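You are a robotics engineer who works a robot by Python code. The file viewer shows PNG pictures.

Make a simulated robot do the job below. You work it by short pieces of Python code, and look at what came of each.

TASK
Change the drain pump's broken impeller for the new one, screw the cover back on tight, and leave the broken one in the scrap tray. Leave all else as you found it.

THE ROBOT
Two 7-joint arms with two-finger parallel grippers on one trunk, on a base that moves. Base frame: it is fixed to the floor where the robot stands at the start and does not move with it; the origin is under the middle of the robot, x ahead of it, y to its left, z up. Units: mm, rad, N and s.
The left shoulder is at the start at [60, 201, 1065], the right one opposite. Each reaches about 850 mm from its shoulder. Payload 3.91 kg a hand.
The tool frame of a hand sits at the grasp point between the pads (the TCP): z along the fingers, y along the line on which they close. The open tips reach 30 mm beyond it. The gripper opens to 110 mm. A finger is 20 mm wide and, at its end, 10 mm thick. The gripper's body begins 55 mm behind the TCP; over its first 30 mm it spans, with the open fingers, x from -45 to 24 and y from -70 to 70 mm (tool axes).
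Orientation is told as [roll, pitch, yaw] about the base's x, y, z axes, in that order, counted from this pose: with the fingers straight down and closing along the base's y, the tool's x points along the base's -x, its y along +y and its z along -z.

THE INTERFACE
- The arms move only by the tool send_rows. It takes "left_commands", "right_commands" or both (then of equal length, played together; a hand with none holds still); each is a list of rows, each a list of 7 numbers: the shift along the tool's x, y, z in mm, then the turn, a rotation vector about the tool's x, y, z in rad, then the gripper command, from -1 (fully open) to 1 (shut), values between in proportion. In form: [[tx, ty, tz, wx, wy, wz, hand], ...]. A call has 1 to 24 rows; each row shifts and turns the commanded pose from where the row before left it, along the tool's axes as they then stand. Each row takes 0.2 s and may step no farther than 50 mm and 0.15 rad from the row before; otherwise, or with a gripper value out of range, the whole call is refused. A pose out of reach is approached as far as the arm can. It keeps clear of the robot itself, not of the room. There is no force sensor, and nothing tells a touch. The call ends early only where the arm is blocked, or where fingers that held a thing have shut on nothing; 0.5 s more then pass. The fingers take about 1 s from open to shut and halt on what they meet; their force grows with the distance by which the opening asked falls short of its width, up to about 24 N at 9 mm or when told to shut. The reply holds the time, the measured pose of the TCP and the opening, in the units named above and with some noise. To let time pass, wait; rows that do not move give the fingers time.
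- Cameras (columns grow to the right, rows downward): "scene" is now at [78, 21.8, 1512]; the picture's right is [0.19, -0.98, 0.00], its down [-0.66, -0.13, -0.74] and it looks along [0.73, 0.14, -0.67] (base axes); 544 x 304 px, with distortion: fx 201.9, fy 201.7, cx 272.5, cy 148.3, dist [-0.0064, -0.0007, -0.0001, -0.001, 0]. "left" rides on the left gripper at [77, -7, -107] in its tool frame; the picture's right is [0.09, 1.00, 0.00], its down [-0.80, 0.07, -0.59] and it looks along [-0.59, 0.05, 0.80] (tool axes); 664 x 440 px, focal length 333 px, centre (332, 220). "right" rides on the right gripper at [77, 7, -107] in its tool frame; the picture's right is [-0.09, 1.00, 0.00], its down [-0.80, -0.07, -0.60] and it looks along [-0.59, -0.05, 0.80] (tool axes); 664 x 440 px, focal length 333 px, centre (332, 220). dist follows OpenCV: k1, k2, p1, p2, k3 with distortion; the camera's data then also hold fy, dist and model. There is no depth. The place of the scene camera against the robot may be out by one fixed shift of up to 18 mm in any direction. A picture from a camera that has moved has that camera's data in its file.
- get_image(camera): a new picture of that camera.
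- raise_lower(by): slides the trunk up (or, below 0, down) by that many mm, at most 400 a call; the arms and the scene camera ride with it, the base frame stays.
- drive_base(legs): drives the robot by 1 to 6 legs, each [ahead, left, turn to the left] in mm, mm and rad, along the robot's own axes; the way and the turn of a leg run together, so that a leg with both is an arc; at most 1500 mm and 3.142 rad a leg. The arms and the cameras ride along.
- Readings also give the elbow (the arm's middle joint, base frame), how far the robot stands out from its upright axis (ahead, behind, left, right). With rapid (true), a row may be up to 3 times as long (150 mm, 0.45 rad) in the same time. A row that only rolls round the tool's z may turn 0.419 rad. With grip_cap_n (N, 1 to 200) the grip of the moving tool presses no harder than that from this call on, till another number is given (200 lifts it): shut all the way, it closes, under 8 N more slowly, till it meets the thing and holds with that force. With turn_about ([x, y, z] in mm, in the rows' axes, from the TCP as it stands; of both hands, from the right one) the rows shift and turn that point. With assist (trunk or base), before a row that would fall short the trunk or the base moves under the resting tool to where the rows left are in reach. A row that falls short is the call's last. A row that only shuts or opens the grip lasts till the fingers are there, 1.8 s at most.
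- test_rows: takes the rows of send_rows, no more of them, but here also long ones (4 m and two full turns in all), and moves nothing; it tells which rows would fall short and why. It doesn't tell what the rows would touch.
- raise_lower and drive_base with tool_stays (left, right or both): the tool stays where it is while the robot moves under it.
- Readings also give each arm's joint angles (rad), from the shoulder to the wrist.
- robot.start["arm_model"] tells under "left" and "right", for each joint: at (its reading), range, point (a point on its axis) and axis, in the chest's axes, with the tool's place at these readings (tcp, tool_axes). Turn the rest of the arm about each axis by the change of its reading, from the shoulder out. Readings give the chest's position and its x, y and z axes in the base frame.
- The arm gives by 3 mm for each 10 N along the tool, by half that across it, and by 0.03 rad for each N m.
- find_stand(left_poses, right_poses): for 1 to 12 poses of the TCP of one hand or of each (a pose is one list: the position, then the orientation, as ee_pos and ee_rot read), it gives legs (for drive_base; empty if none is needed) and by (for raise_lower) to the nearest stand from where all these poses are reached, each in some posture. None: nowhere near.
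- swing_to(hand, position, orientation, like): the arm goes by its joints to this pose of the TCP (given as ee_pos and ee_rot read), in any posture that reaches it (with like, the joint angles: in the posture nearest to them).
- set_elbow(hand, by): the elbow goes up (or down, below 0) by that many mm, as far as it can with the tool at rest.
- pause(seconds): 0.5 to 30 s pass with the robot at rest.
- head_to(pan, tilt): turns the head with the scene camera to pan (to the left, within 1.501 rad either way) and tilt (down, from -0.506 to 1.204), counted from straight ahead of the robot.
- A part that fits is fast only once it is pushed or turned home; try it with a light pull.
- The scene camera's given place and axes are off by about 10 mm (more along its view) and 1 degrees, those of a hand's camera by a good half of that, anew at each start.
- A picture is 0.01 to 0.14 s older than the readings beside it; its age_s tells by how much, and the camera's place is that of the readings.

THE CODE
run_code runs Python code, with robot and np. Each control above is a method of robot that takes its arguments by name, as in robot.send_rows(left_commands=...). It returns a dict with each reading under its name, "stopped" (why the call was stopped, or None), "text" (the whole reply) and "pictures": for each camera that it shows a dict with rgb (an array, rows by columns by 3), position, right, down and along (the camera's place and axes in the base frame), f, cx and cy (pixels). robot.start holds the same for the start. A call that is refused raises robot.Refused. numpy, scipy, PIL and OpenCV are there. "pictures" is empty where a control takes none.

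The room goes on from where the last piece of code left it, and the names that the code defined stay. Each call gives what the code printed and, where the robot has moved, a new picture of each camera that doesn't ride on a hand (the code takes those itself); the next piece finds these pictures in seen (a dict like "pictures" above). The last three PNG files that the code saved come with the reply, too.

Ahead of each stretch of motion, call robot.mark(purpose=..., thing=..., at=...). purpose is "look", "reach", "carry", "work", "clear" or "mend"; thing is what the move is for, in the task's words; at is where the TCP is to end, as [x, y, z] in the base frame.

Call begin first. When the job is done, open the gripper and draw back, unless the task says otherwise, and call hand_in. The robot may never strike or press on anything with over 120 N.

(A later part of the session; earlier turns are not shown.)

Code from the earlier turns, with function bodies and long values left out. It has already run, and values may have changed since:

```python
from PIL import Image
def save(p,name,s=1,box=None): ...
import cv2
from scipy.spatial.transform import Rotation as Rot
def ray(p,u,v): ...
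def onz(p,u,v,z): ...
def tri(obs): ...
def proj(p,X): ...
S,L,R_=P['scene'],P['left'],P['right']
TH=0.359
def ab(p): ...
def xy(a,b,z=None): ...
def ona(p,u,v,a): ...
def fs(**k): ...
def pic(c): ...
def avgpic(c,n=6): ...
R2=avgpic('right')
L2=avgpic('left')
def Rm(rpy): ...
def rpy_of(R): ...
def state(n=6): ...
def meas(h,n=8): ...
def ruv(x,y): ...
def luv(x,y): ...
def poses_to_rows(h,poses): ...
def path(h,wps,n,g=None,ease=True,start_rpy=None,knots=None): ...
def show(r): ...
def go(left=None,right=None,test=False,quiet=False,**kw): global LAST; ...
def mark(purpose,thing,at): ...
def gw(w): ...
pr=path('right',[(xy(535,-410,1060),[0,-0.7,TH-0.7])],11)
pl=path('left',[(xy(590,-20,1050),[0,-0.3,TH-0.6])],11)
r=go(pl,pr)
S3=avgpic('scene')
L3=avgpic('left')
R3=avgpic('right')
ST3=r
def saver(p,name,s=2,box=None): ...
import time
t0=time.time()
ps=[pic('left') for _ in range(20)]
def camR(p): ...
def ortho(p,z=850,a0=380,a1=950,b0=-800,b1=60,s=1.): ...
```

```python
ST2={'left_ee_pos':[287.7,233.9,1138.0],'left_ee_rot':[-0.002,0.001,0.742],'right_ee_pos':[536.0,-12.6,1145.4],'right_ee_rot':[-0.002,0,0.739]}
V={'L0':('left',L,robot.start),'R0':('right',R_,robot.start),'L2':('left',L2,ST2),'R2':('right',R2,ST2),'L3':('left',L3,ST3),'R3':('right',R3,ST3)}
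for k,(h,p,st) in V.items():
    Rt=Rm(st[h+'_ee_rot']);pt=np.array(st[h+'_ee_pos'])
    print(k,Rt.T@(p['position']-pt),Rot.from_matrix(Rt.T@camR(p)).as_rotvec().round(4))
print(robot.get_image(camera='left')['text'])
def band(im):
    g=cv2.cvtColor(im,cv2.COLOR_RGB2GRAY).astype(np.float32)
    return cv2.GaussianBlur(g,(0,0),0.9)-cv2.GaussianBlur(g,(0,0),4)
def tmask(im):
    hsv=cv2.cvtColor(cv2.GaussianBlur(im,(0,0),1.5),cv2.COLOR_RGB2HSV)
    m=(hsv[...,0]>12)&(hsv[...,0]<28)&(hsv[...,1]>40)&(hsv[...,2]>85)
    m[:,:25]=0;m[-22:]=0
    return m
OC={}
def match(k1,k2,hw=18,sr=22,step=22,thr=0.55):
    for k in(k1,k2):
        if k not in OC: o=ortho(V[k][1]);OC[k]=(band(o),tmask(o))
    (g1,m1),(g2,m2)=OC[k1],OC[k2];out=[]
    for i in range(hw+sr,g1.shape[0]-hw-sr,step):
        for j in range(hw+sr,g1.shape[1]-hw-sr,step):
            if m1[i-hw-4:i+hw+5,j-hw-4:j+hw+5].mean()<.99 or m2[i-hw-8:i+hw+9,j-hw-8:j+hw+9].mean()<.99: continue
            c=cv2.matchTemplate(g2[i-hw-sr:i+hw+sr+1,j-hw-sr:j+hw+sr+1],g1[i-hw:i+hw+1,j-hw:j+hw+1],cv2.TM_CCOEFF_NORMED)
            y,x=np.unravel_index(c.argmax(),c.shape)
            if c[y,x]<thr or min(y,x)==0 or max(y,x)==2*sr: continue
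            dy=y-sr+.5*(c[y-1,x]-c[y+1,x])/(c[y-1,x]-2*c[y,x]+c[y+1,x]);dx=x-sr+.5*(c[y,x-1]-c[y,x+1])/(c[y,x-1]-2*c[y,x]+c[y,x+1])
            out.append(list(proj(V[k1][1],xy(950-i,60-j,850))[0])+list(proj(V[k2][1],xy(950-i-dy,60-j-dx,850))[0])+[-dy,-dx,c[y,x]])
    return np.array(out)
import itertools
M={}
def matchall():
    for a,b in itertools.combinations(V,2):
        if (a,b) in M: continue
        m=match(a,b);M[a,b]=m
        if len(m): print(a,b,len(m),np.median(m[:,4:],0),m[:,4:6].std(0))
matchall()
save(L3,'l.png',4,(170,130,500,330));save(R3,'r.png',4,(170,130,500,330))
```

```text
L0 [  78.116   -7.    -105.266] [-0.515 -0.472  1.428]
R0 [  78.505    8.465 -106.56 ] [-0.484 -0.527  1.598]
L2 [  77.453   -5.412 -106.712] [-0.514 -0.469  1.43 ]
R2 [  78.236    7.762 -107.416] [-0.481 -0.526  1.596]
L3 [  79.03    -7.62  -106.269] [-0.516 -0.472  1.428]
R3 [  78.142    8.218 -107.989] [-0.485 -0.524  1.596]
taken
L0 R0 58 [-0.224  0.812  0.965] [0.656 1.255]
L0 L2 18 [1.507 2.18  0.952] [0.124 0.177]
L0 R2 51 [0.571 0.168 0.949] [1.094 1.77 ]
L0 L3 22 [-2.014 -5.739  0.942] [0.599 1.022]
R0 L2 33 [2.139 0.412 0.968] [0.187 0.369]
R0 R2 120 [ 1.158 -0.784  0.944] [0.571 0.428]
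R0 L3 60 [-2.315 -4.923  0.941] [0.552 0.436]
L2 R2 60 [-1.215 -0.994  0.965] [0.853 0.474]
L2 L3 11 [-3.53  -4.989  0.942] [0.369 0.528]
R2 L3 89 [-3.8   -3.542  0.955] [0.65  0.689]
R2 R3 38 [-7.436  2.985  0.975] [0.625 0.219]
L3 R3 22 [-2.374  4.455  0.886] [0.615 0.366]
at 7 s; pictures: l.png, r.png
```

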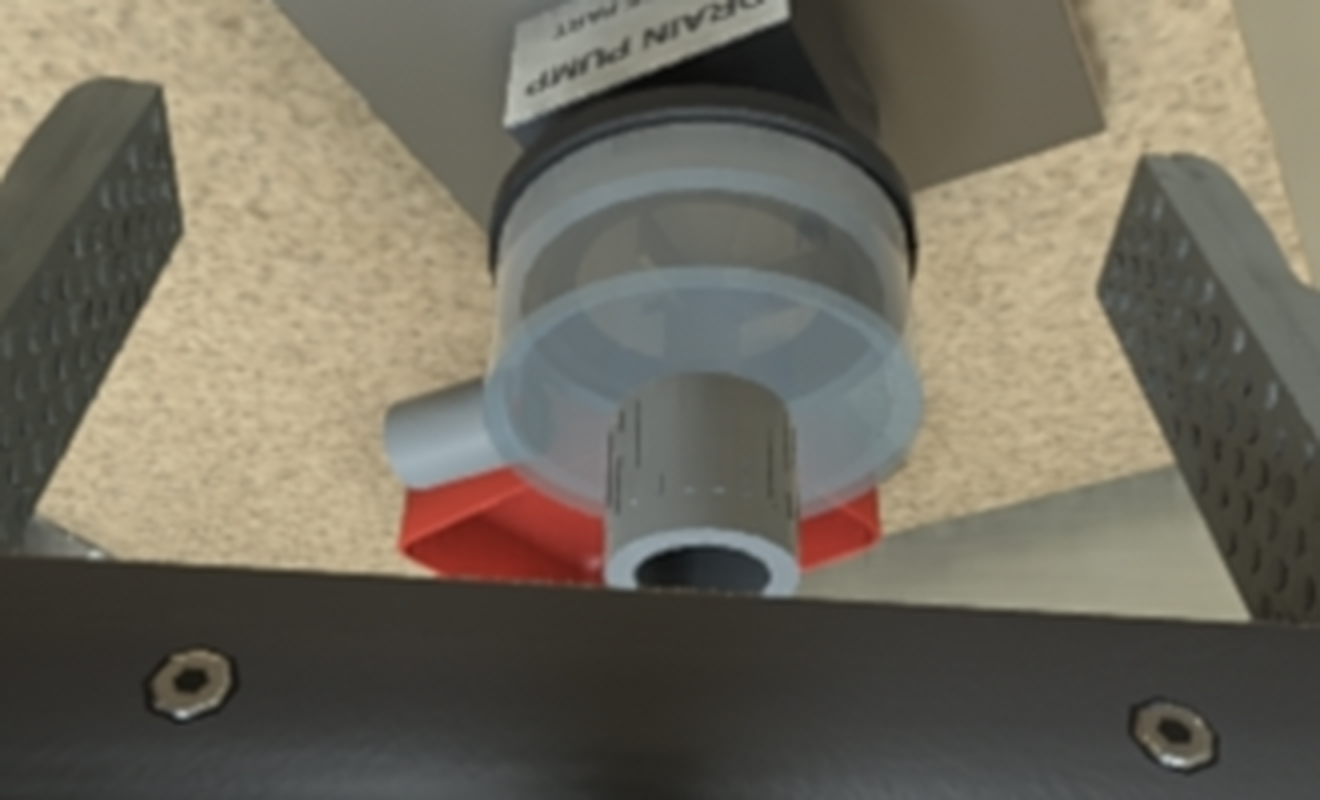

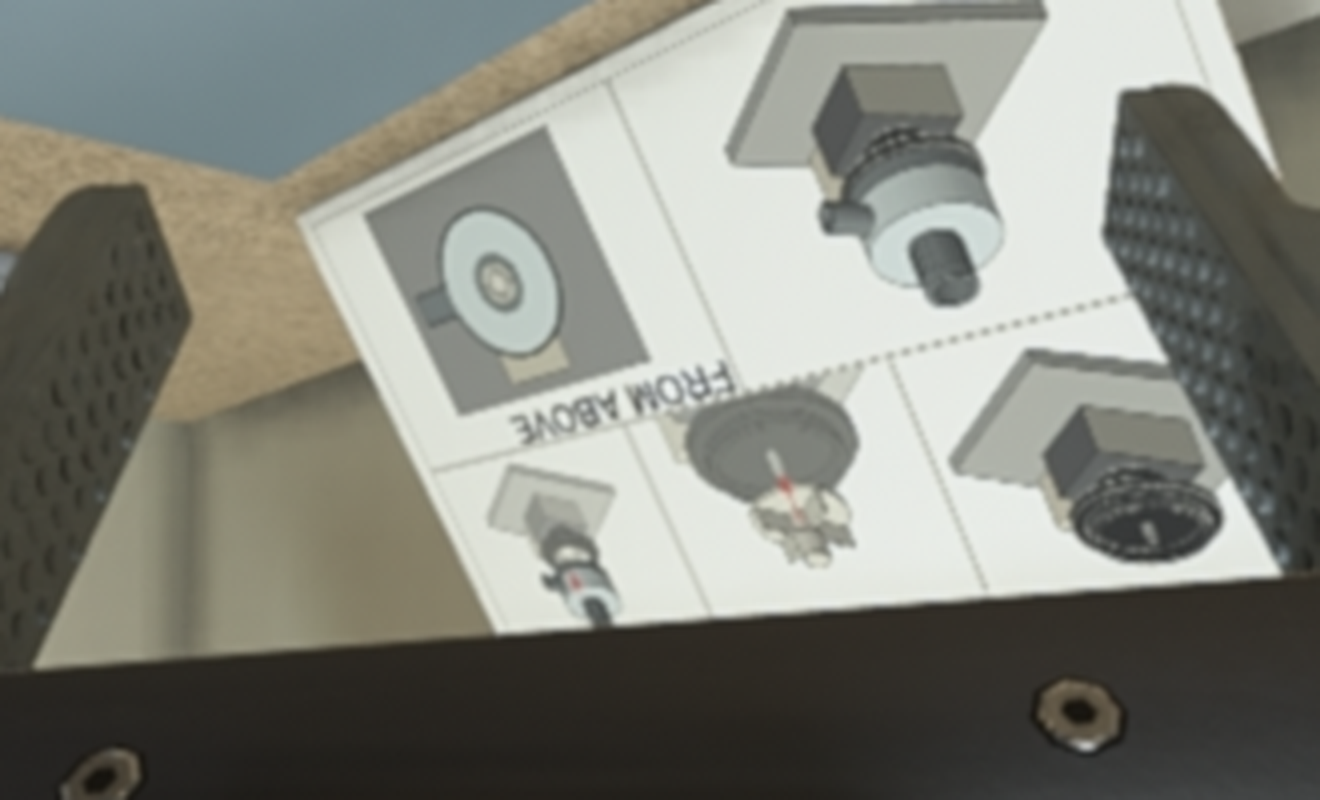

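```python
from scipy.optimize import least_squares
def cuv(x,y,s=1,x0=0,y0=0): return (x/s+x0-.5,y/s+y0-.5)
TIP={'left':[cuv(*q,4,170,130) for q in[(161,86),(183,232),(1146,155),(1097,289)]],'right':[cuv(*q,4,170,130) for q in[(145,184),(191,318),(1121,92),(1104,238)]]}
SCR={'left':[cuv(*q,2) for q in[(224,591),(435.5,601),(927,627),(1119,637)]],'right':[cuv(*q,2) for q in[(200,665),(390.5,650),(879.5,616.5),(1093,602)]]}
PTS={'plFR':[('R0',cuv(848,488,2)),('L2',cuv(94,344,2)),('R2',cuv(677,356,2)),('L3',cuv(470,249,2))],
     'plFL':[('L0',cuv(541,461,2)),('R0',cuv(1084,413,2)),('R2',cuv(902,422,2)),('L3',cuv(811,87,2))]}
def mounts():
    out={}
    for h in('left','right'):
        ts=[];Rs=[]
        for k,(hh,p,st) in V.items():
            if hh!=h: continue
            Rt=Rm(st[h+'_ee_rot']);pt=np.array(st[h+'_ee_pos']);ts.append(Rt.T@(p['position']-pt));Rs.append(Rt.T@camR(p))
        out[h]=(np.mean(ts,0),Rot.from_matrix(Rs).mean().as_matrix())
    return out
F=333.1
def pj(o,R,X):
    c=(np.atleast_2d(X)-o)@R;return np.stack([332+F*c[:,0]/c[:,2],220+F*c[:,1]/c[:,2]],1)
def bp(o,R,uv,z):
    d=np.c_[(uv[:,0]-332)/F,(uv[:,1]-220)/F,np.ones(len(uv))]@R.T;return o+d*((z-o[2])/d[:,2])[:,None]
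def BA(src='pic',sp=0.5,sr=0.0015,verbose=True):
    MN=mounts();ks=list(V);T={}
    for k,(h,p,st) in V.items():
        if src=='pic':
            Rt=camR(p)@MN[h][1].T;T[k]=(p['position']-Rt@MN[h][0],Rt)
        else: T[k]=(np.array(st[h+'_ee_pos']),Rm(st[h+'_ee_rot']))
    def un(x):
        mt={h:(MN[h][0]+x[6*i:6*i+3],Rot.from_rotvec(x[6*i+3:6*i+6]/200).as_matrix()@MN[h][1]) for i,h in enumerate(('left','right'))}
        C={}
        for i,k in enumerate(ks):
            e=x[20+6*i:26+6*i];Rt=Rot.from_rotvec(e[3:]*sr).as_matrix()@T[k][1];t,R=mt[V[k][0]]
            C[k]=(T[k][0]+e[:3]*sp+Rt@t,Rt@R)
        return mt,C
    MM={k:m[::max(1,len(m)//25)] for k,m in M.items() if len(m) and k[0] in V and k[1] in V}
    def res(x,parts=False):
        mt,C=un(x);z=850+x[12];r1=[]
        for (a,b),m in MM.items(): r1.append((bp(*C[a],m[:,:2],z)-bp(*C[b],m[:,2:4],z))[:,:2].ravel()/.25)
        w,yy,zt=10+x[13],55+x[14],30+x[15];xs,zs,y1,y2=22+x[16],-62+x[17],25+x[18],46+x[19];r2=[]
        for h in mt:
            r2.append((pj(*mt[h],[(w,-yy,zt),(-w,-yy,zt),(w,yy,zt),(-w,yy,zt)])-TIP[h]).ravel()/.5)
            r2.append((pj(*mt[h],[(xs,-y2,zs),(xs,-y1,zs),(xs,y1,zs),(xs,y2,zs)])-SCR[h]).ravel()/.7)
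        r3=[x[:12]/np.tile([4,4,4,2,2,2],2),x[13:16]/[.5,.3,.7],x[20:]]
        if parts: return np.concatenate(r1),np.concatenate(r2)
        return np.concatenate(r1+r2+r3)
    s=least_squares(res,np.zeros(20+6*len(ks)),loss='soft_l1',f_scale=2.5);x=s.x
    if verbose:
        r1,r2=res(x,True);sd=np.sqrt(np.diag(np.linalg.inv(s.jac.T@s.jac)))
        print(src,'cost',s.cost,'rms',r1.std(),r2.std());print(' L',x[:6],sd[:6],'\n R',x[6:12],sd[6:12],'\n',x[12:20],sd[12])
        for i,k in enumerate(ks): print('  ',k,(x[20+6*i:23+6*i]*sp).round(2),(x[23+6*i:26+6*i]*sr*1000).round(1))
    return un(x)+(850+x[12],MN)
_=BA('read');MT,C,ZT,MN=BA('pic')
```

```text
read cost 45.88420535637091 rms 0.29599748865574027 0.5114928212534323
 L [-0.627  0.407 -0.823  0.256 -1.192  2.157] [0.354 0.164 0.667 0.168 0.2   0.213] 
 R [ 0.708  0.498  1.508 -1.614 -1.216  2.181] [0.361 0.202 0.657 0.193 0.214 0.212] 
 [ 8.513 -0.558  0.606 -0.157  0.795 -0.963  0.255  0.023] 0.8698587737254948
   L0 [0.5  0.21 0.06] [-0.3 -0.9  1.4]
   R0 [ 0.27  0.21 -0.15] [ 1.2 -1.2 -0.8]
   L2 [-0.34 -0.02  0.48] [-1.7  0.9 -1.7]
   R2 [-0.63 -1.02  0.25] [-1.8  1.2  0.2]
   L3 [ 0.03 -0.24 -0.55] [ 0.9 -0.6  0.7]
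   R3 [ 0.14  0.72 -0.1 ] [-0.3 -1.4  0.5]
pic cost 46.65987767924305 rms 0.2969402823529503 0.5162925735417162
 L [-0.433  0.395 -1.081  0.311 -1.126  2.131] [0.364 0.163 0.682 0.168 0.198 0.21 ] 
 R [ 0.925  0.531  1.235 -1.587 -1.16   2.138] [0.369 0.202 0.668 0.193 0.209 0.212] 
 [ 9.104 -0.528  0.773  0.015  0.793 -1.039  0.354  0.205] 0.8778116529927759
   L0 [0.19 0.29 0.26] [ 0.  -0.3  0.8]
   R0 [0.11 0.21 0.33] [ 0.9 -0.   0.7]
   L2 [ 0.03 -1.05  0.03] [-1.3 -0.7 -1.1]
   R2 [-1.25 -0.18  0.2 ] [-0.1  1.5  0.1]
   L3 [ 0.61  0.22 -0.64] [1.1 0.2 0.9]
   R3 [ 0.01  0.28 -0.24] [-0.6 -1.5 -1.4]
at 7 s; pictures: none, as the robot has not moved
```

```python
def cp(k):
    p=dict(V[k][1]);o,R=C[k];p.update(position=o,right=R[:,0],down=R[:,1],along=R[:,2]);return p
for n,o in PTS.items():
    x,e=tri([(cp(k),*uv) for k,uv in o]);print(n,ab(x),e)
x,e=tri([(cp('L0'),*cuv(424,87,2)),(cp('R0'),*cuv(1088,33,2)),(cp('L2'),*cuv(514,137,2)),(cp('R2'),*cuv(1165,62,2))]);print('table',ab(x),e)
def ru(pts,s,x1,y1): return np.array([(x1-x/s-.5,y1-y/s-.5) for x,y in pts])
l3=lambda pts:ru(pts,7,420,285); r2=lambda pts:ru(pts,8,460,295); l2=lambda pts:ru(pts,8,140,320)
OBS={'top':[('L3',l3([(136,385),(170,490),(300,585),(520,620),(720,588),(860,490),(905,370),(850,255),(720,180),(320,190),(200,265)])),
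            ('R2',r2([(310,150),(400,235),(560,270),(720,238),(800,190)])),('L2',l2([(980,330),(950,245),(890,190),(750,462),(860,445)]))],
     'bot':[('L3',l3([(185,720),(300,825),(520,872),(740,820),(850,715)])),('R2',r2([(370,335),(460,405),(600,435),(760,390),(840,320)])),('L2',l2([(420,595),(590,632),(720,605)]))],
     'spout':[('L3',l3([(353,80),(400,138),(520,162),(640,138),(693,80)]))],
     'spoutb':[('L3',l3([(380,375),(440,420),(520,433),(600,420),(660,380)]))],
     'flange':[('L3',l3([(160,740),(280,870),(520,938),(760,868),(880,735)])),('R2',r2([(360,370),(470,455),(610,480),(770,435)]))]}
def fitc(OBS,init,c0):
    ns=list(OBS)
    def res(x):
        return np.concatenate([np.linalg.norm(bp(*C[k],uv,x[2+2*i])[:,:2]-x[:2],axis=1)-x[3+2*i] for i,n in enumerate(ns) for k,uv in OBS[n]])
    s=least_squares(res,list(c0)+[v for n in ns for v in init[n]])
    print('centre ab',ab(s.x[:2]),'rms',s.fun.std());print({n:s.x[2+2*i:4+2*i].round(1) for i,n in enumerate(ns)});return s.x
INIT=dict(top=(980,43),bot=(935,43),spout=(1015,17),spoutb=(980,17),flange=(925,46))
x=fitc(OBS,INIT,xy(700,-70))
for uv in[(470,249),(811,87),(892,323)]: print(ab(onz(cp('L3'),*cuv(*uv,2),869)))
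```

```text
plFR [ 622.425 -151.803  872.598] [0.6, 0.5, 0.3, 0.6]
plFL [630.834  15.29  870.62 ] [0.7, 0.8, 0.5, 0.6]
table [393.665  45.995 857.096] [1.6, 2.3, 0.4, 0.7]
centre ab [694.172 -71.638] rms 0.8383931375740389
{'top': array([980.3,  45.4]), 'bot': array([941.1,  43.1]), 'spout': array([1015.9,   18. ]), 'spoutb': array([981.6,  17. ]), 'flange': array([934.3,  46.1])}
[ 623.568 -153.923  869.   ]
[631.283  14.658 869.   ]
[768.838   9.16  869.   ]
at 7 s; pictures: none, as the robot has not moved
```

```python
PC=xy(694.5,-72)
Y0=TH-2.45
pl=path('left',[(xy(618,-75,1055),[0,-0.12,TH-1.25]),(xy(674,-76,1053),[0,-0.01,TH-2.05]),(np.r_[PC,1028],[0,0,Y0])],14)
for p,R,g in pl:
    w=p-205*R[:,2]
    tips=np.array([p+R@np.array([x,y,30]) for x in(-10,0,10) for y in(-66,-55,55,66)])
    rr=np.linalg.norm(tips[:,:2]-PC,axis=1)
    print(ab(p).round(0),'wrist',ab(w).round(0),'spout clr',np.hypot(np.maximum(rr-18,0),np.maximum(tips[:,2]-1016,0)).min().round(1))
_=go(pl,test=True)
```

```text
[ 592.  -28. 1051.] wrist [ 548.    6. 1248.] spout clr 75.6
[ 597.  -44. 1052.] wrist [ 564.  -10. 1252.] spout clr 54.0
[ 602.  -58. 1054.] wrist [ 579.  -26. 1255.] spout clr 33.7
[ 609.  -68. 1055.] wrist [ 594.  -40. 1257.] spout clr 16.0
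[ 617.  -74. 1055.] wrist [ 608.  -50. 1258.] spout clr 10.0
[ 626.  -77. 1055.] wrist [ 622.  -58. 1259.] spout clr 8.1
[ 636.  -78. 1055.] wrist [ 635.  -64. 1259.] spout clr 8.2
[ 647.  -78. 1055.] wrist [ 648.  -68. 1259.] spout clr 8.1
[ 658.  -78. 1054.] wrist [ 659.  -72. 1259.] spout clr 8.3
[ 667.  -77. 1054.] wrist [ 669.  -74. 1258.] spout clr 15.7
[ 676.  -76. 1052.] wrist [ 677.  -74. 1257.] spout clr 23.9
[ 684.  -75. 1046.] wrist [ 684.  -74. 1251.] spout clr 30.3
[ 691.  -73. 1034.] wrist [ 691.  -73. 1239.] spout clr 35.5
[ 694.  -72. 1028.] wrist [ 694.  -72. 1233.] spout clr 37.0
left_commands 14 max step 16.4 0.145
every row is in reach
at 7 s; pictures: scene
```

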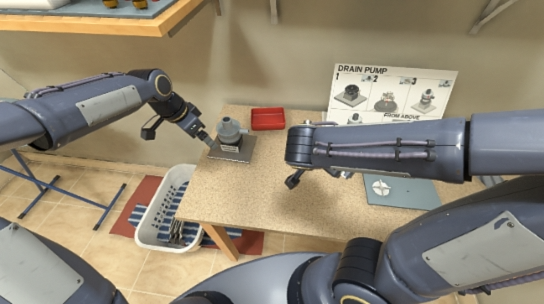

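```python
mark('reach','drain pump cover',pl[-1][0])
r=go(pl)
S4=avgpic('scene',4);L4=avgpic('left');V['L4']=('left',L4,r)
save(S4,'s.png',3);save(L4,'l.png',2)
matchall();MT,C,ZT,MN=BA('pic')
```

```text
t 10.3 stopped None
left ab [ 693.7  -72.2 1028.3] rot [-0.002, 0.0, -2.095] err [-0.7 -0.5  0.3] [ 0.001  0.002 -0.004] w 110.0 
   q [-0.25, 1.079, 0.476, 0.78, -0.717, 1.553, -2.215] elbow [ 390.    2. 1238.]
right ab [ 534.3 -412.1 1058.7] rot [-0.002, -0.698, -0.337] err [ 0.1 -2.2 -1.3] [-0.001  0.002  0.003] w 110.1 
   q [-0.7, 0.04, -0.192, 2.302, -1.065, 1.281, 2.114] elbow [ 316. -563. 1386.]
L0 L4 1 [-5.724  0.638  0.958] [0. 0.]
R0 L4 10 [-5.159 -1.321  0.949] [0.157 0.239]
L2 L4 8 [-7.177 -1.856  0.974] [0.032 0.166]
R2 L4 19 [-6.718 -0.849  0.964] [0.856 0.581]
L3 L4 17 [-3.908  0.847  0.902] [0.203 0.953]
R3 L4 9 [-1.292 -4.121  0.945] [0.33  0.215]
pic cost 54.83482988474413 rms 0.28872619011703166 0.5425740310921389
 L [ 0.034  0.237 -1.453  0.305 -1.194  1.895] [0.305 0.155 0.596 0.15  0.166 0.2  ] 
 R [ 1.088  0.477  0.892 -1.645 -1.15   2.024] [0.313 0.197 0.59  0.186 0.195 0.207] 
 [ 9.49  -0.509  0.885 -0.044  0.944 -1.373  0.361  0.217] 0.7292375145402826
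   L0 [0.06 0.26 0.15] [0.1 0.1 0.3]
   R0 [-0.01  0.24  0.18] [0.7 0.1 0.9]
   L2 [-0.17 -0.85 -0.07] [-1.3 -0.3 -1.5]
   R2 [-1.55  0.1   0.01] [-0.2  1.3  0.3]
   L3 [ 0.58  0.24 -0.65] [1.6 0.5 0.5]
   R3 [ 0.    0.47 -0.2 ] [-0.3 -1.7 -1.2]
   L4 [ 0.64 -0.63  0.55] [-0.8  0.9  1.9]
at 10 s; pictures: scene, s.png, l.png
```

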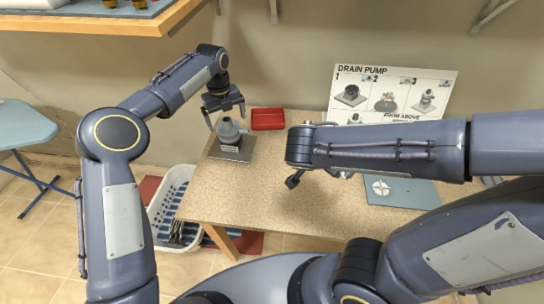

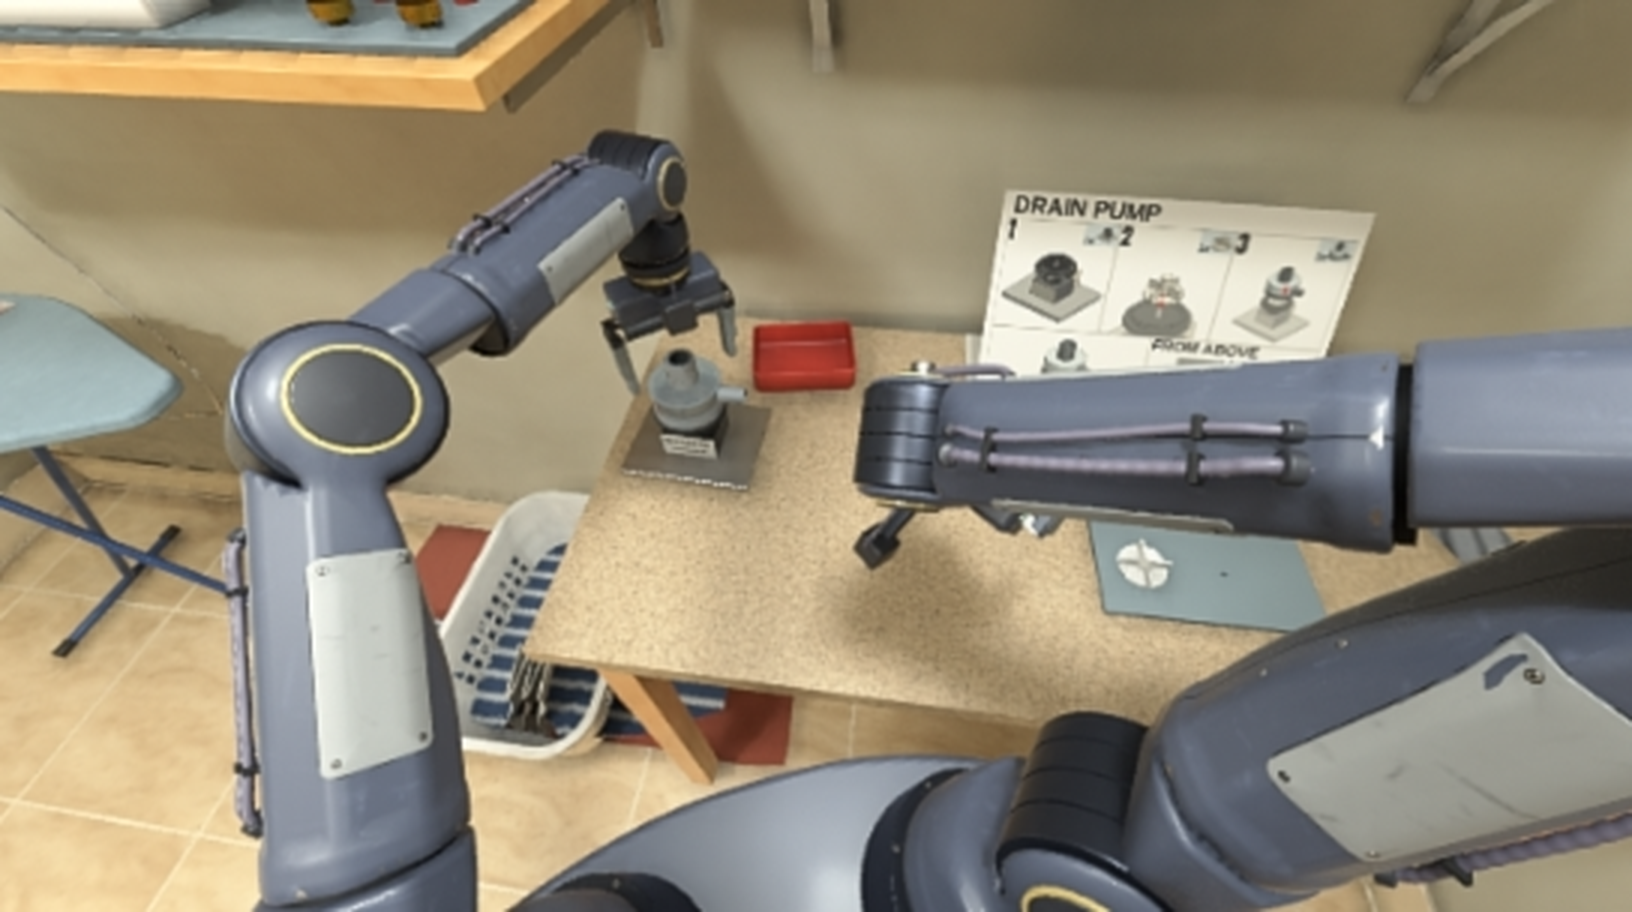

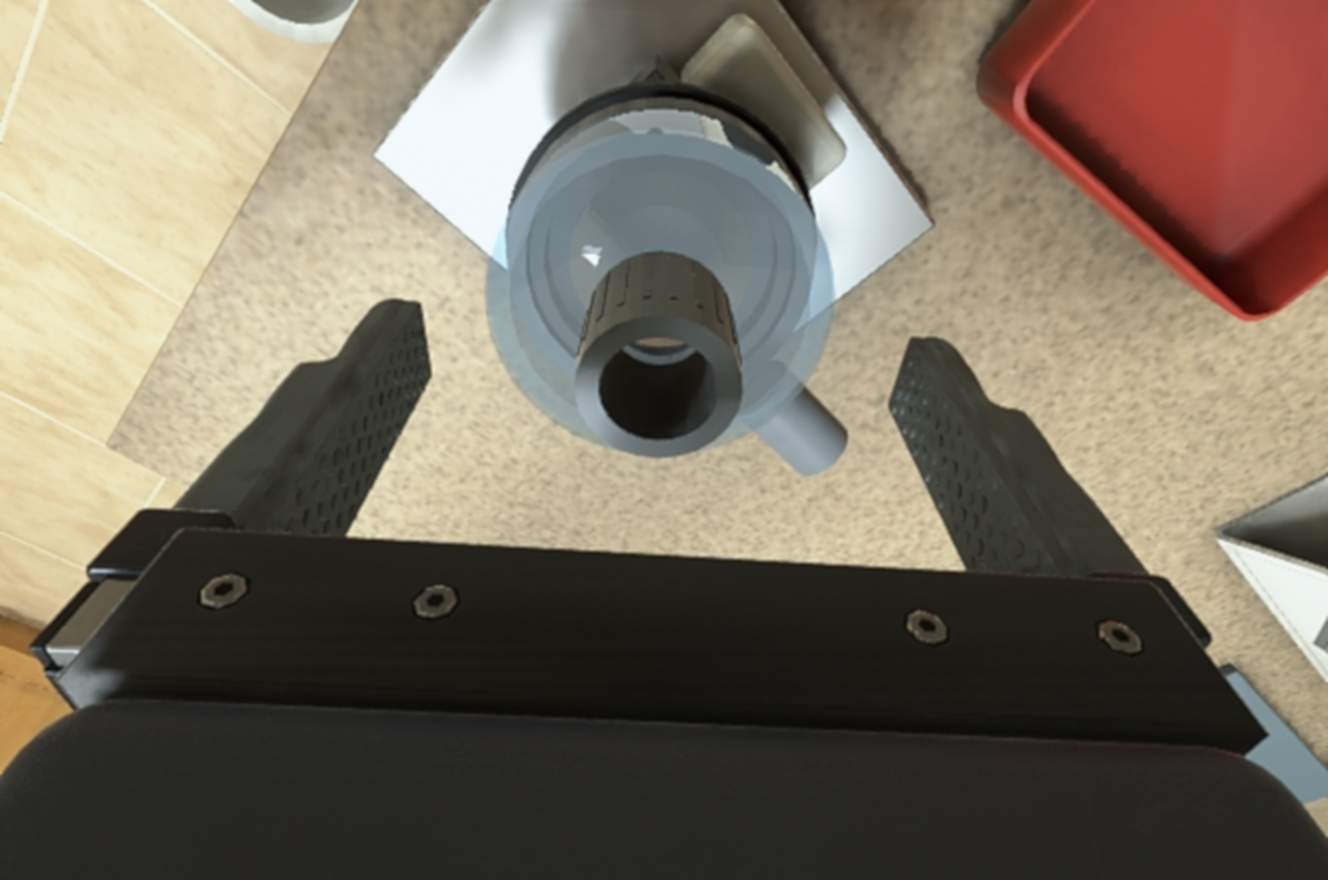

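```python
from PIL import ImageDraw
def overlay(k,circs,name,s=4,box=(0,0,664,440),cam=None,p=None,pts=()):
    p=p or V[k][1];cam=cam or C[k]
    im=Image.fromarray(p['rgb'].clip(0,255).astype(np.uint8)).crop(box);im=im.resize((im.width*s,im.height*s),Image.LANCZOS);d=ImageDraw.Draw(im)
    t=np.linspace(0,2*np.pi,49)[:-1]
    X=[np.c_[c[0]+rr*np.cos(t),c[1]+rr*np.sin(t),np.full(48,z)] for c,z,rr in circs]+[np.atleast_2d(q) for q in pts]
    if X:
      for u,v in pj(*cam,np.vstack(X)):
        x,y=(u+.5-box[0])*s,(v+.5-box[1])*s;d.ellipse([x-1.5,y-1.5,x+1.5,y+1.5],fill=(255,0,0))
    im.save(name)
U=lambda pts,s,x0=0,y0=0:np.array([cuv(x,y,s,x0,y0) for x,y in pts])
OBS['top'].append(('L4',U([(486,295),(834,290),(660,135),(530,392),(800,386)],2)))
OBS['spout'].append(('L4',U([(574,386),(743,385),(659,315),(659,457)],2)))
OBS['spoutb'].append(('L4',U([(660,251)],2)))
OBS['bot'].append(('L4',U([(660,97)],2)))
OBS['flange'].append(('L4',U([(660,81)],2)))
x=fitc(OBS,INIT,PC);XC=x
cs=[(x[:2],x[2+2*i],x[3+2*i]) for i in range(5)]
overlay('L4',cs,'l.png',5,(225,20,440,245));overlay('L3',cs,'l2.png',7,(260,135,420,285))
```

```text
centre ab [693.624 -71.314] rms 0.9041267000227857
{'top': array([980.5,  45. ]), 'bot': array([941.7,  43.3]), 'spout': array([1016.2,   18. ]), 'spoutb': array([982.2,  17.3]), 'flange': array([934.8,  46.2])}
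at 10 s; pictures: l.png, l2.png
```

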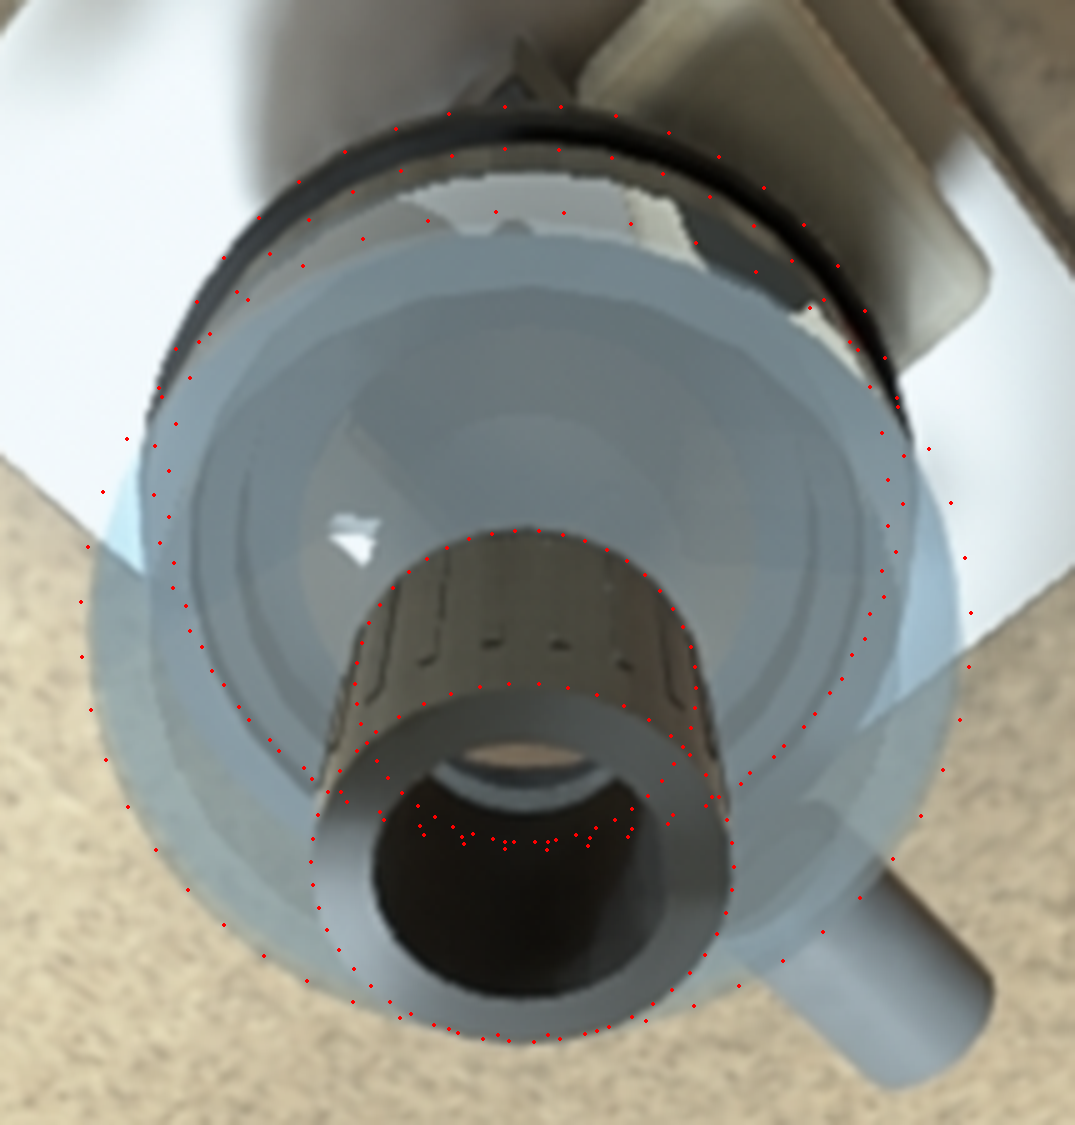

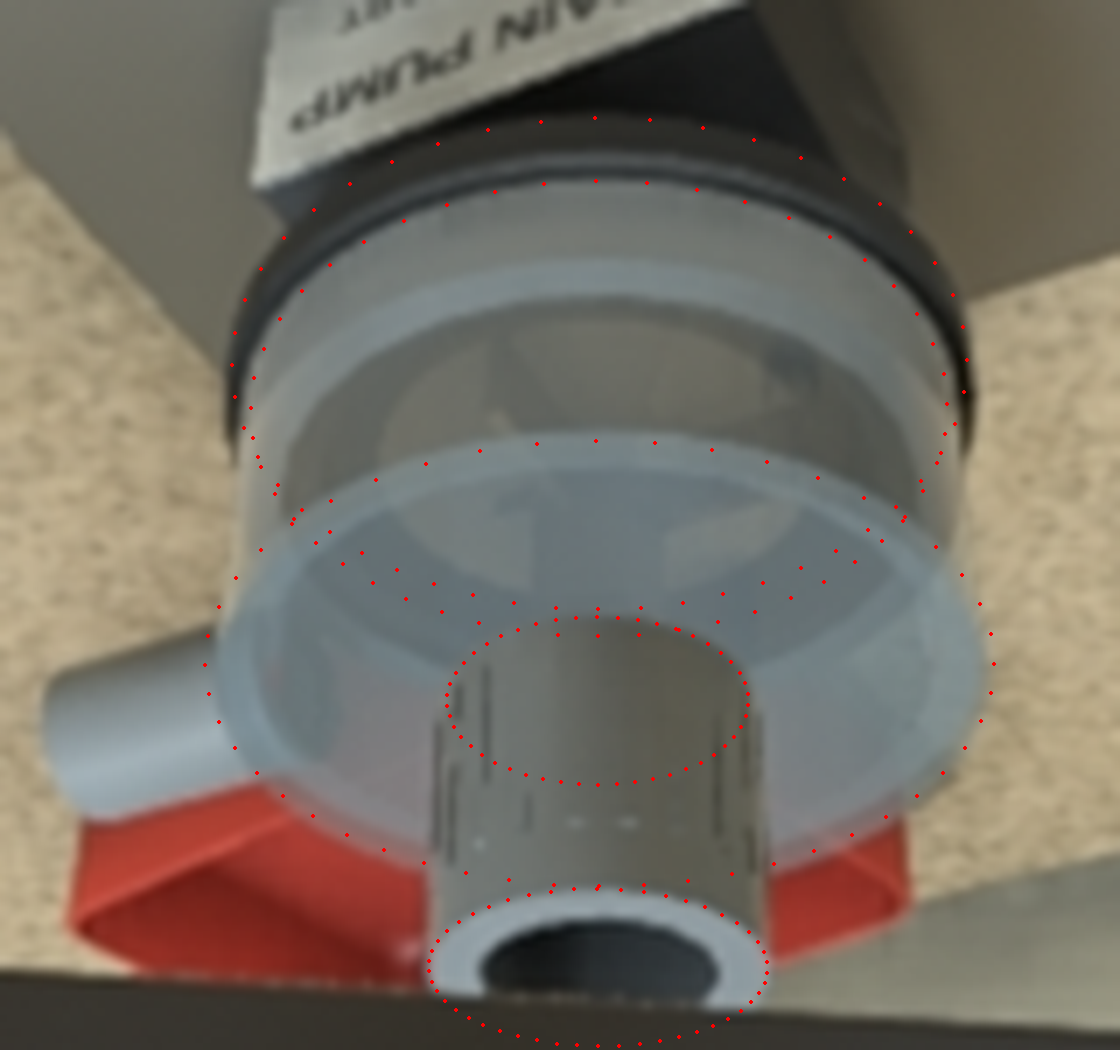

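```python
PC=xy(694.2,-71.3); ZG=979
pl=path('left',[(np.r_[PC,ZG],[0,0,Y0])],4)
pl.append((pl[-1][0],pl[-1][1],1.0))
mark('reach','drain pump cover',pl[-1][0])
r=go(pl)
L5=avgpic('left');V['L5']=('left',L5,r);S5=avgpic('scene',4)
save(L5,'l.png',2);save(S5,'s.png',10,(190,80,300,180))
```

```text
t 12.7 stopped None
left ab [692.6 -72.4 979.9] rot [-0.004, -0.002, -2.094] err [-1.1 -1.5  0.9] [ 0.     0.004 -0.003] w 87.7 
   q [-0.211, 1.108, 0.457, 0.876, -0.73, 1.438, -2.182] elbow [ 391.    9. 1227.]
right ab [ 534.2 -412.  1058.7] rot [-0.002, -0.698, -0.337] err [-0.  -2.1 -1.3] [-0.001  0.002  0.003] w 110.1 
   q [-0.7, 0.042, -0.192, 2.302, -1.065, 1.281, 2.114] elbow [ 316. -563. 1386.]
at 13 s; pictures: scene, l.png, s.png
```

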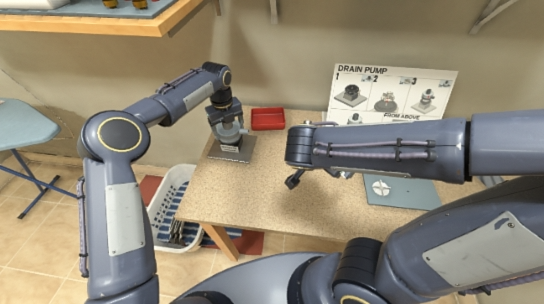

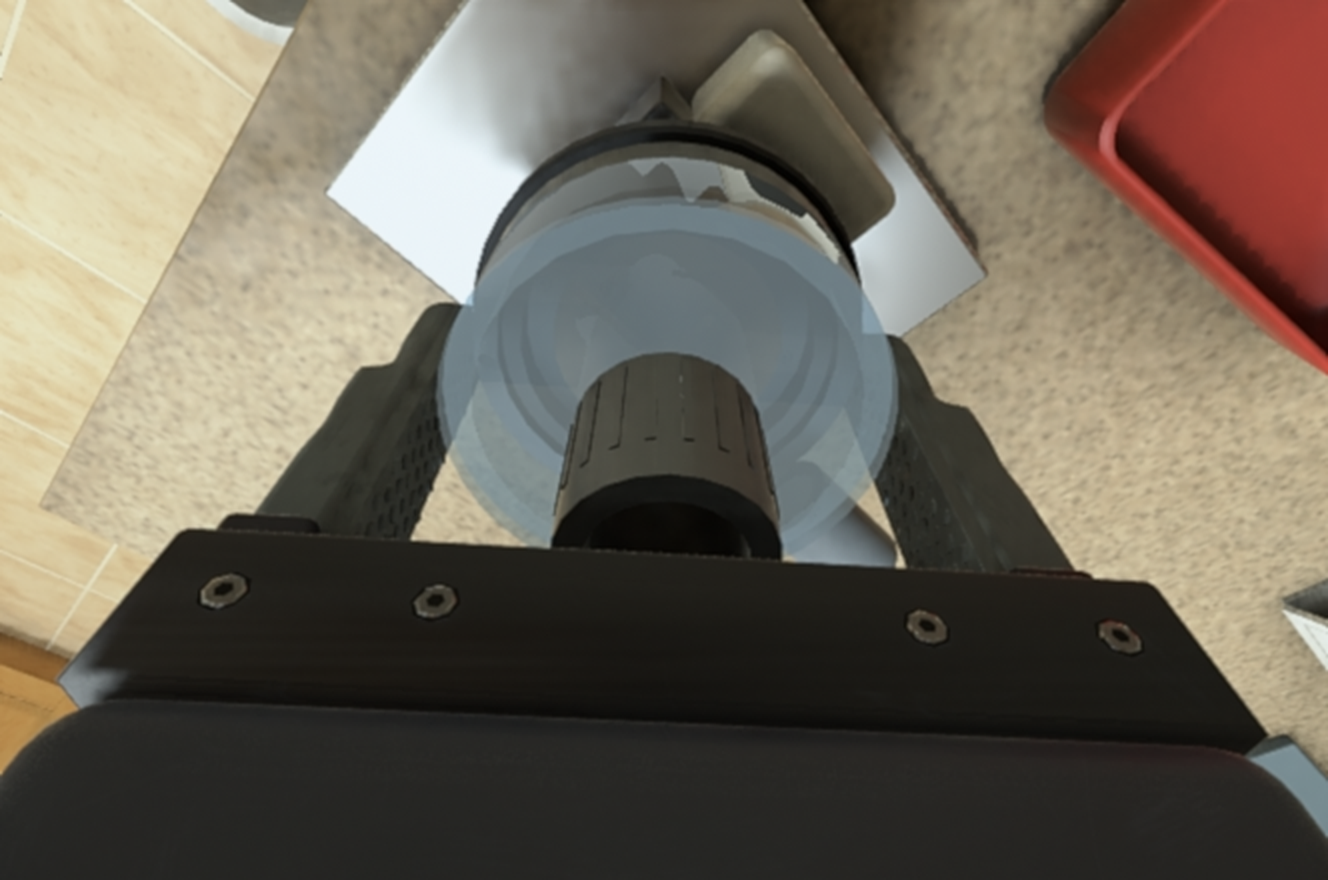

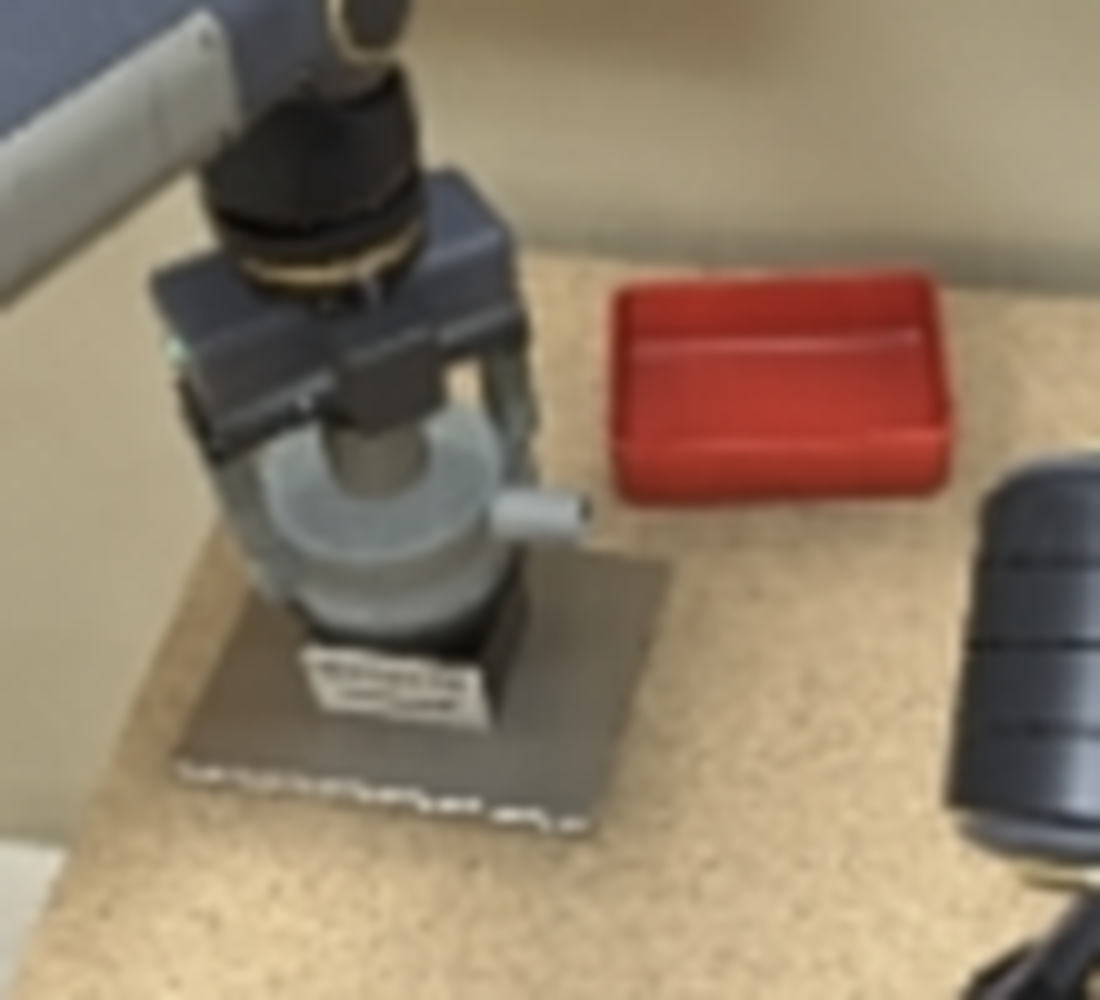

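```python
def turn(a0,a1,z0,z1,n,g=1.0,c=None):
    c=PC if c is None else c
    return [(np.r_[c,z0+(z1-z0)*t],Rm([0,0,Y0+a0+(a1-a0)*t]),g) for t in np.arange(1,n+1)/n]
pl=turn(0,0.3,ZG,ZG,3)
mark('work','drain pump cover',pl[-1][0])
r=go(pl)
L6=avgpic('left');V['L6']=('left',L6,r);S6=avgpic('scene',4)
save(L6,'l.png',2);save(S6,'s.png',10,(190,80,300,180))
```

```text
t 13.7 stopped None
left ab [693.  -72.7 980.1] rot [-0.005, -0.002, -1.8] err [-0.6 -1.7  1.1] [-0.001  0.005 -0.009] w 87.7 
   q [-0.229, 1.103, 0.412, 0.873, -0.688, 1.429, -1.906] elbow [ 391.    4. 1229.]
right ab [ 534.3 -412.  1058.6] rot [-0.002, -0.698, -0.337] err [ 0.1 -2.1 -1.4] [-0.001  0.002  0.003] w 110.1 
   q [-0.7, 0.04, -0.192, 2.302, -1.065, 1.281, 2.114] elbow [ 316. -563. 1386.]
at 14 s; pictures: scene, l.png, s.png
```

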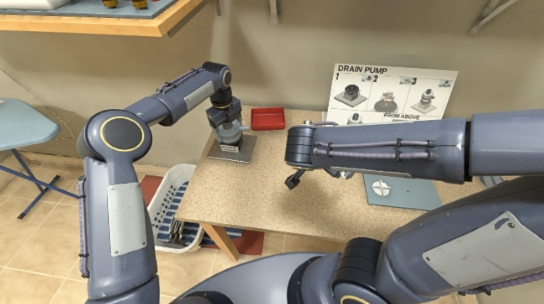

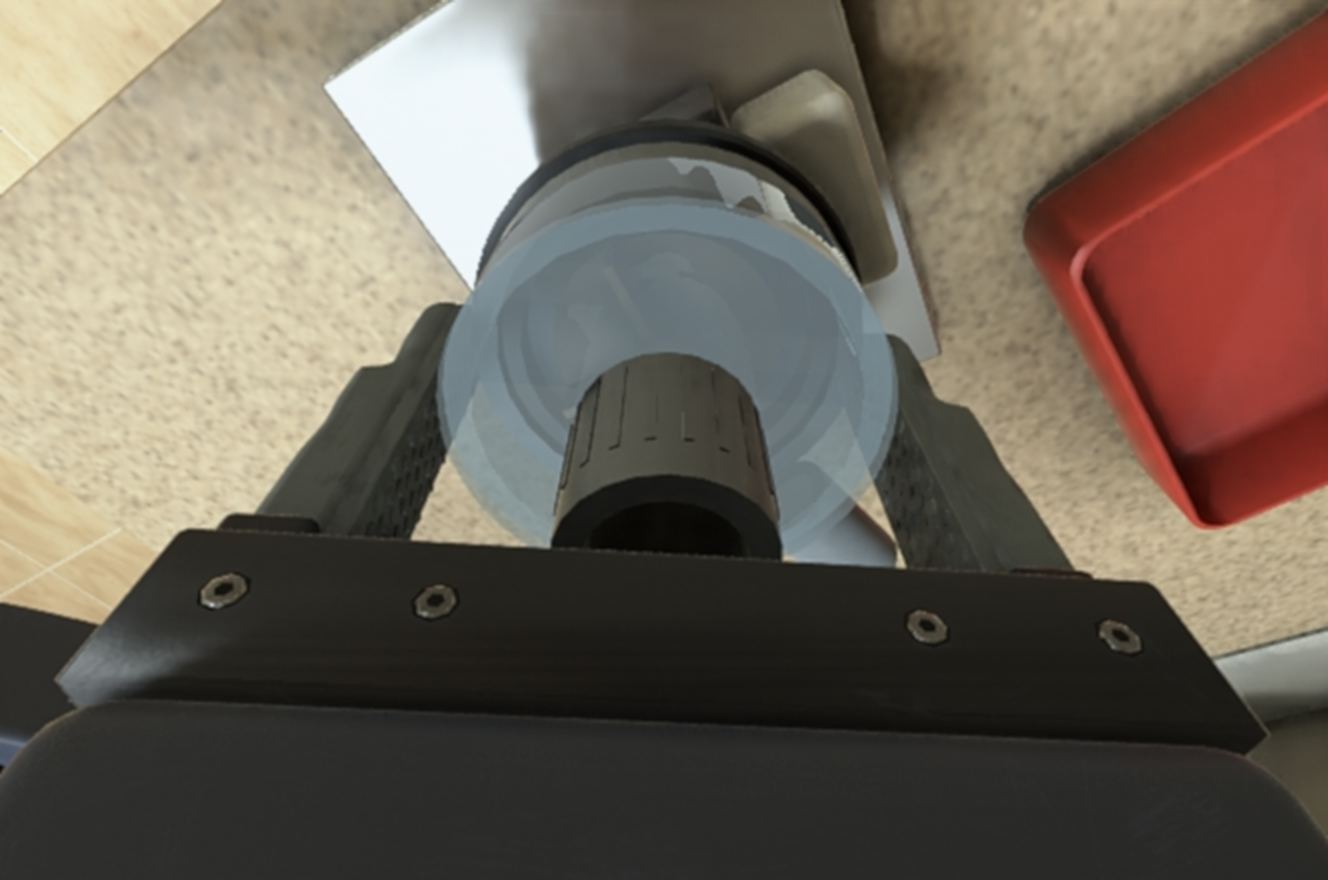

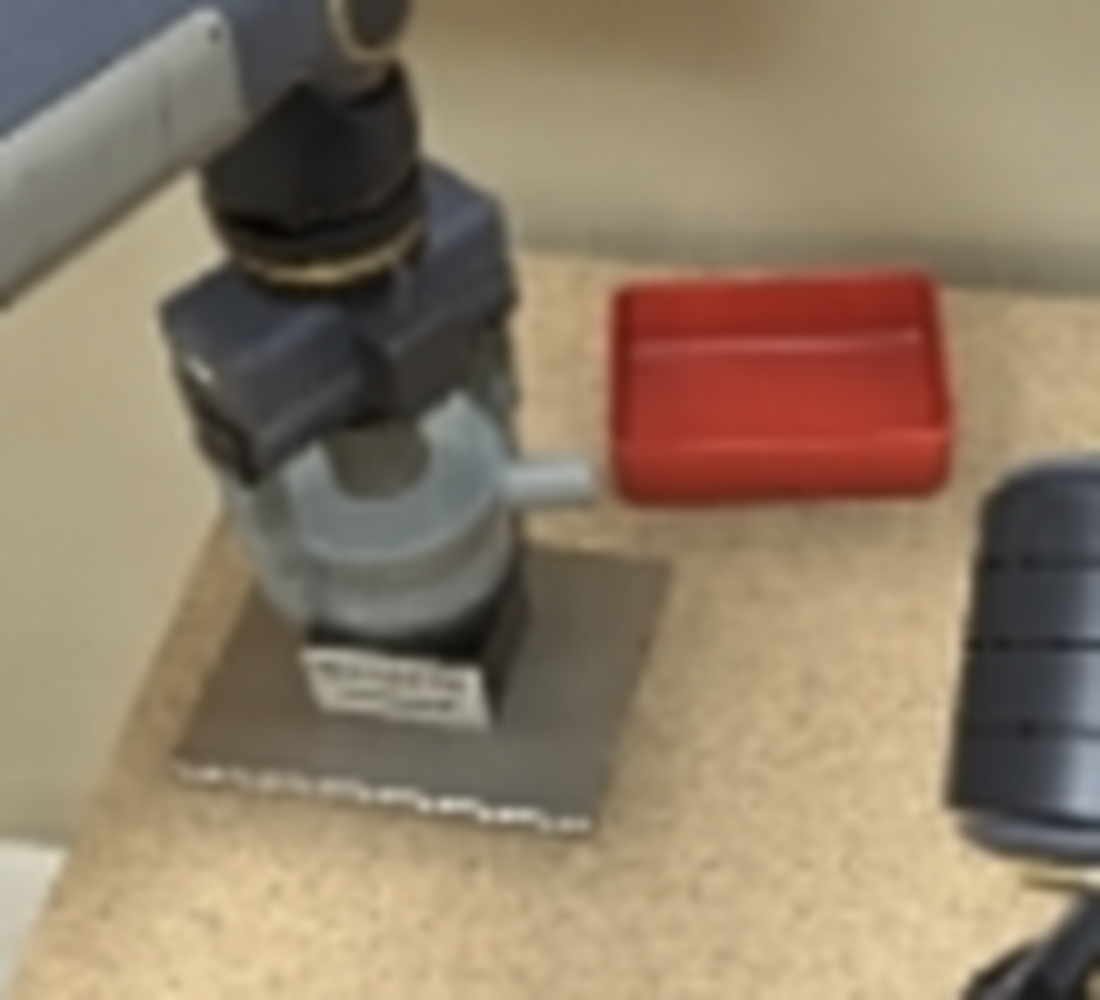

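```python
pl=turn(0.3,2.7,ZG,ZG+1.5,8)
mark('work','drain pump cover',pl[-1][0])
r=go(pl)
L7=avgpic('left');V['L7']=('left',L7,r);S7=avgpic('scene',4)
save(L7,'l.png',2);save(S7,'s.png',10,(190,80,300,180))
def tcp_pic(h,p):
    Rt=camR(p)@MN[h][1].T;return p['position']-Rt@MN[h][0],Rt
for k in('L4','L5','L6','L7'):
    p,R=tcp_pic('left',V[k][1]);print(k,ab(p),rpy_of(R))
```

```text
t 15.6 stopped None
left ab [696.  -69.9 980.2] rot [-0.004, -0.002, 0.611] err [ 1.2  2.  -0.3] [-0.002 -0.004  0.002] w 87.8 
   q [-0.38, 1.07, 0.024, 0.869, -0.351, 1.349, 0.368] elbow [ 388.  -35. 1253.]
right ab [ 534.7 -411.7 1058.5] rot [-0.002, -0.698, -0.337] err [ 0.4 -1.7 -1.5] [-0.001  0.002  0.003] w 110.1 
   q [-0.702, 0.038, -0.192, 2.304, -1.065, 1.283, 2.115] elbow [ 315. -562. 1385.]
L4 [ 693.18   -72.914 1028.165] [-0.001  0.001 -2.097]
L5 [691.565 -72.753 979.562] [-0.004 -0.002 -2.093]
L6 [690.771 -72.269 978.954] [-0.006  0.001 -1.799]
L7 [694.117 -69.615 981.985] [-0.004 -0.005  0.613]
at 16 s; pictures: scene, l.png, s.png
```

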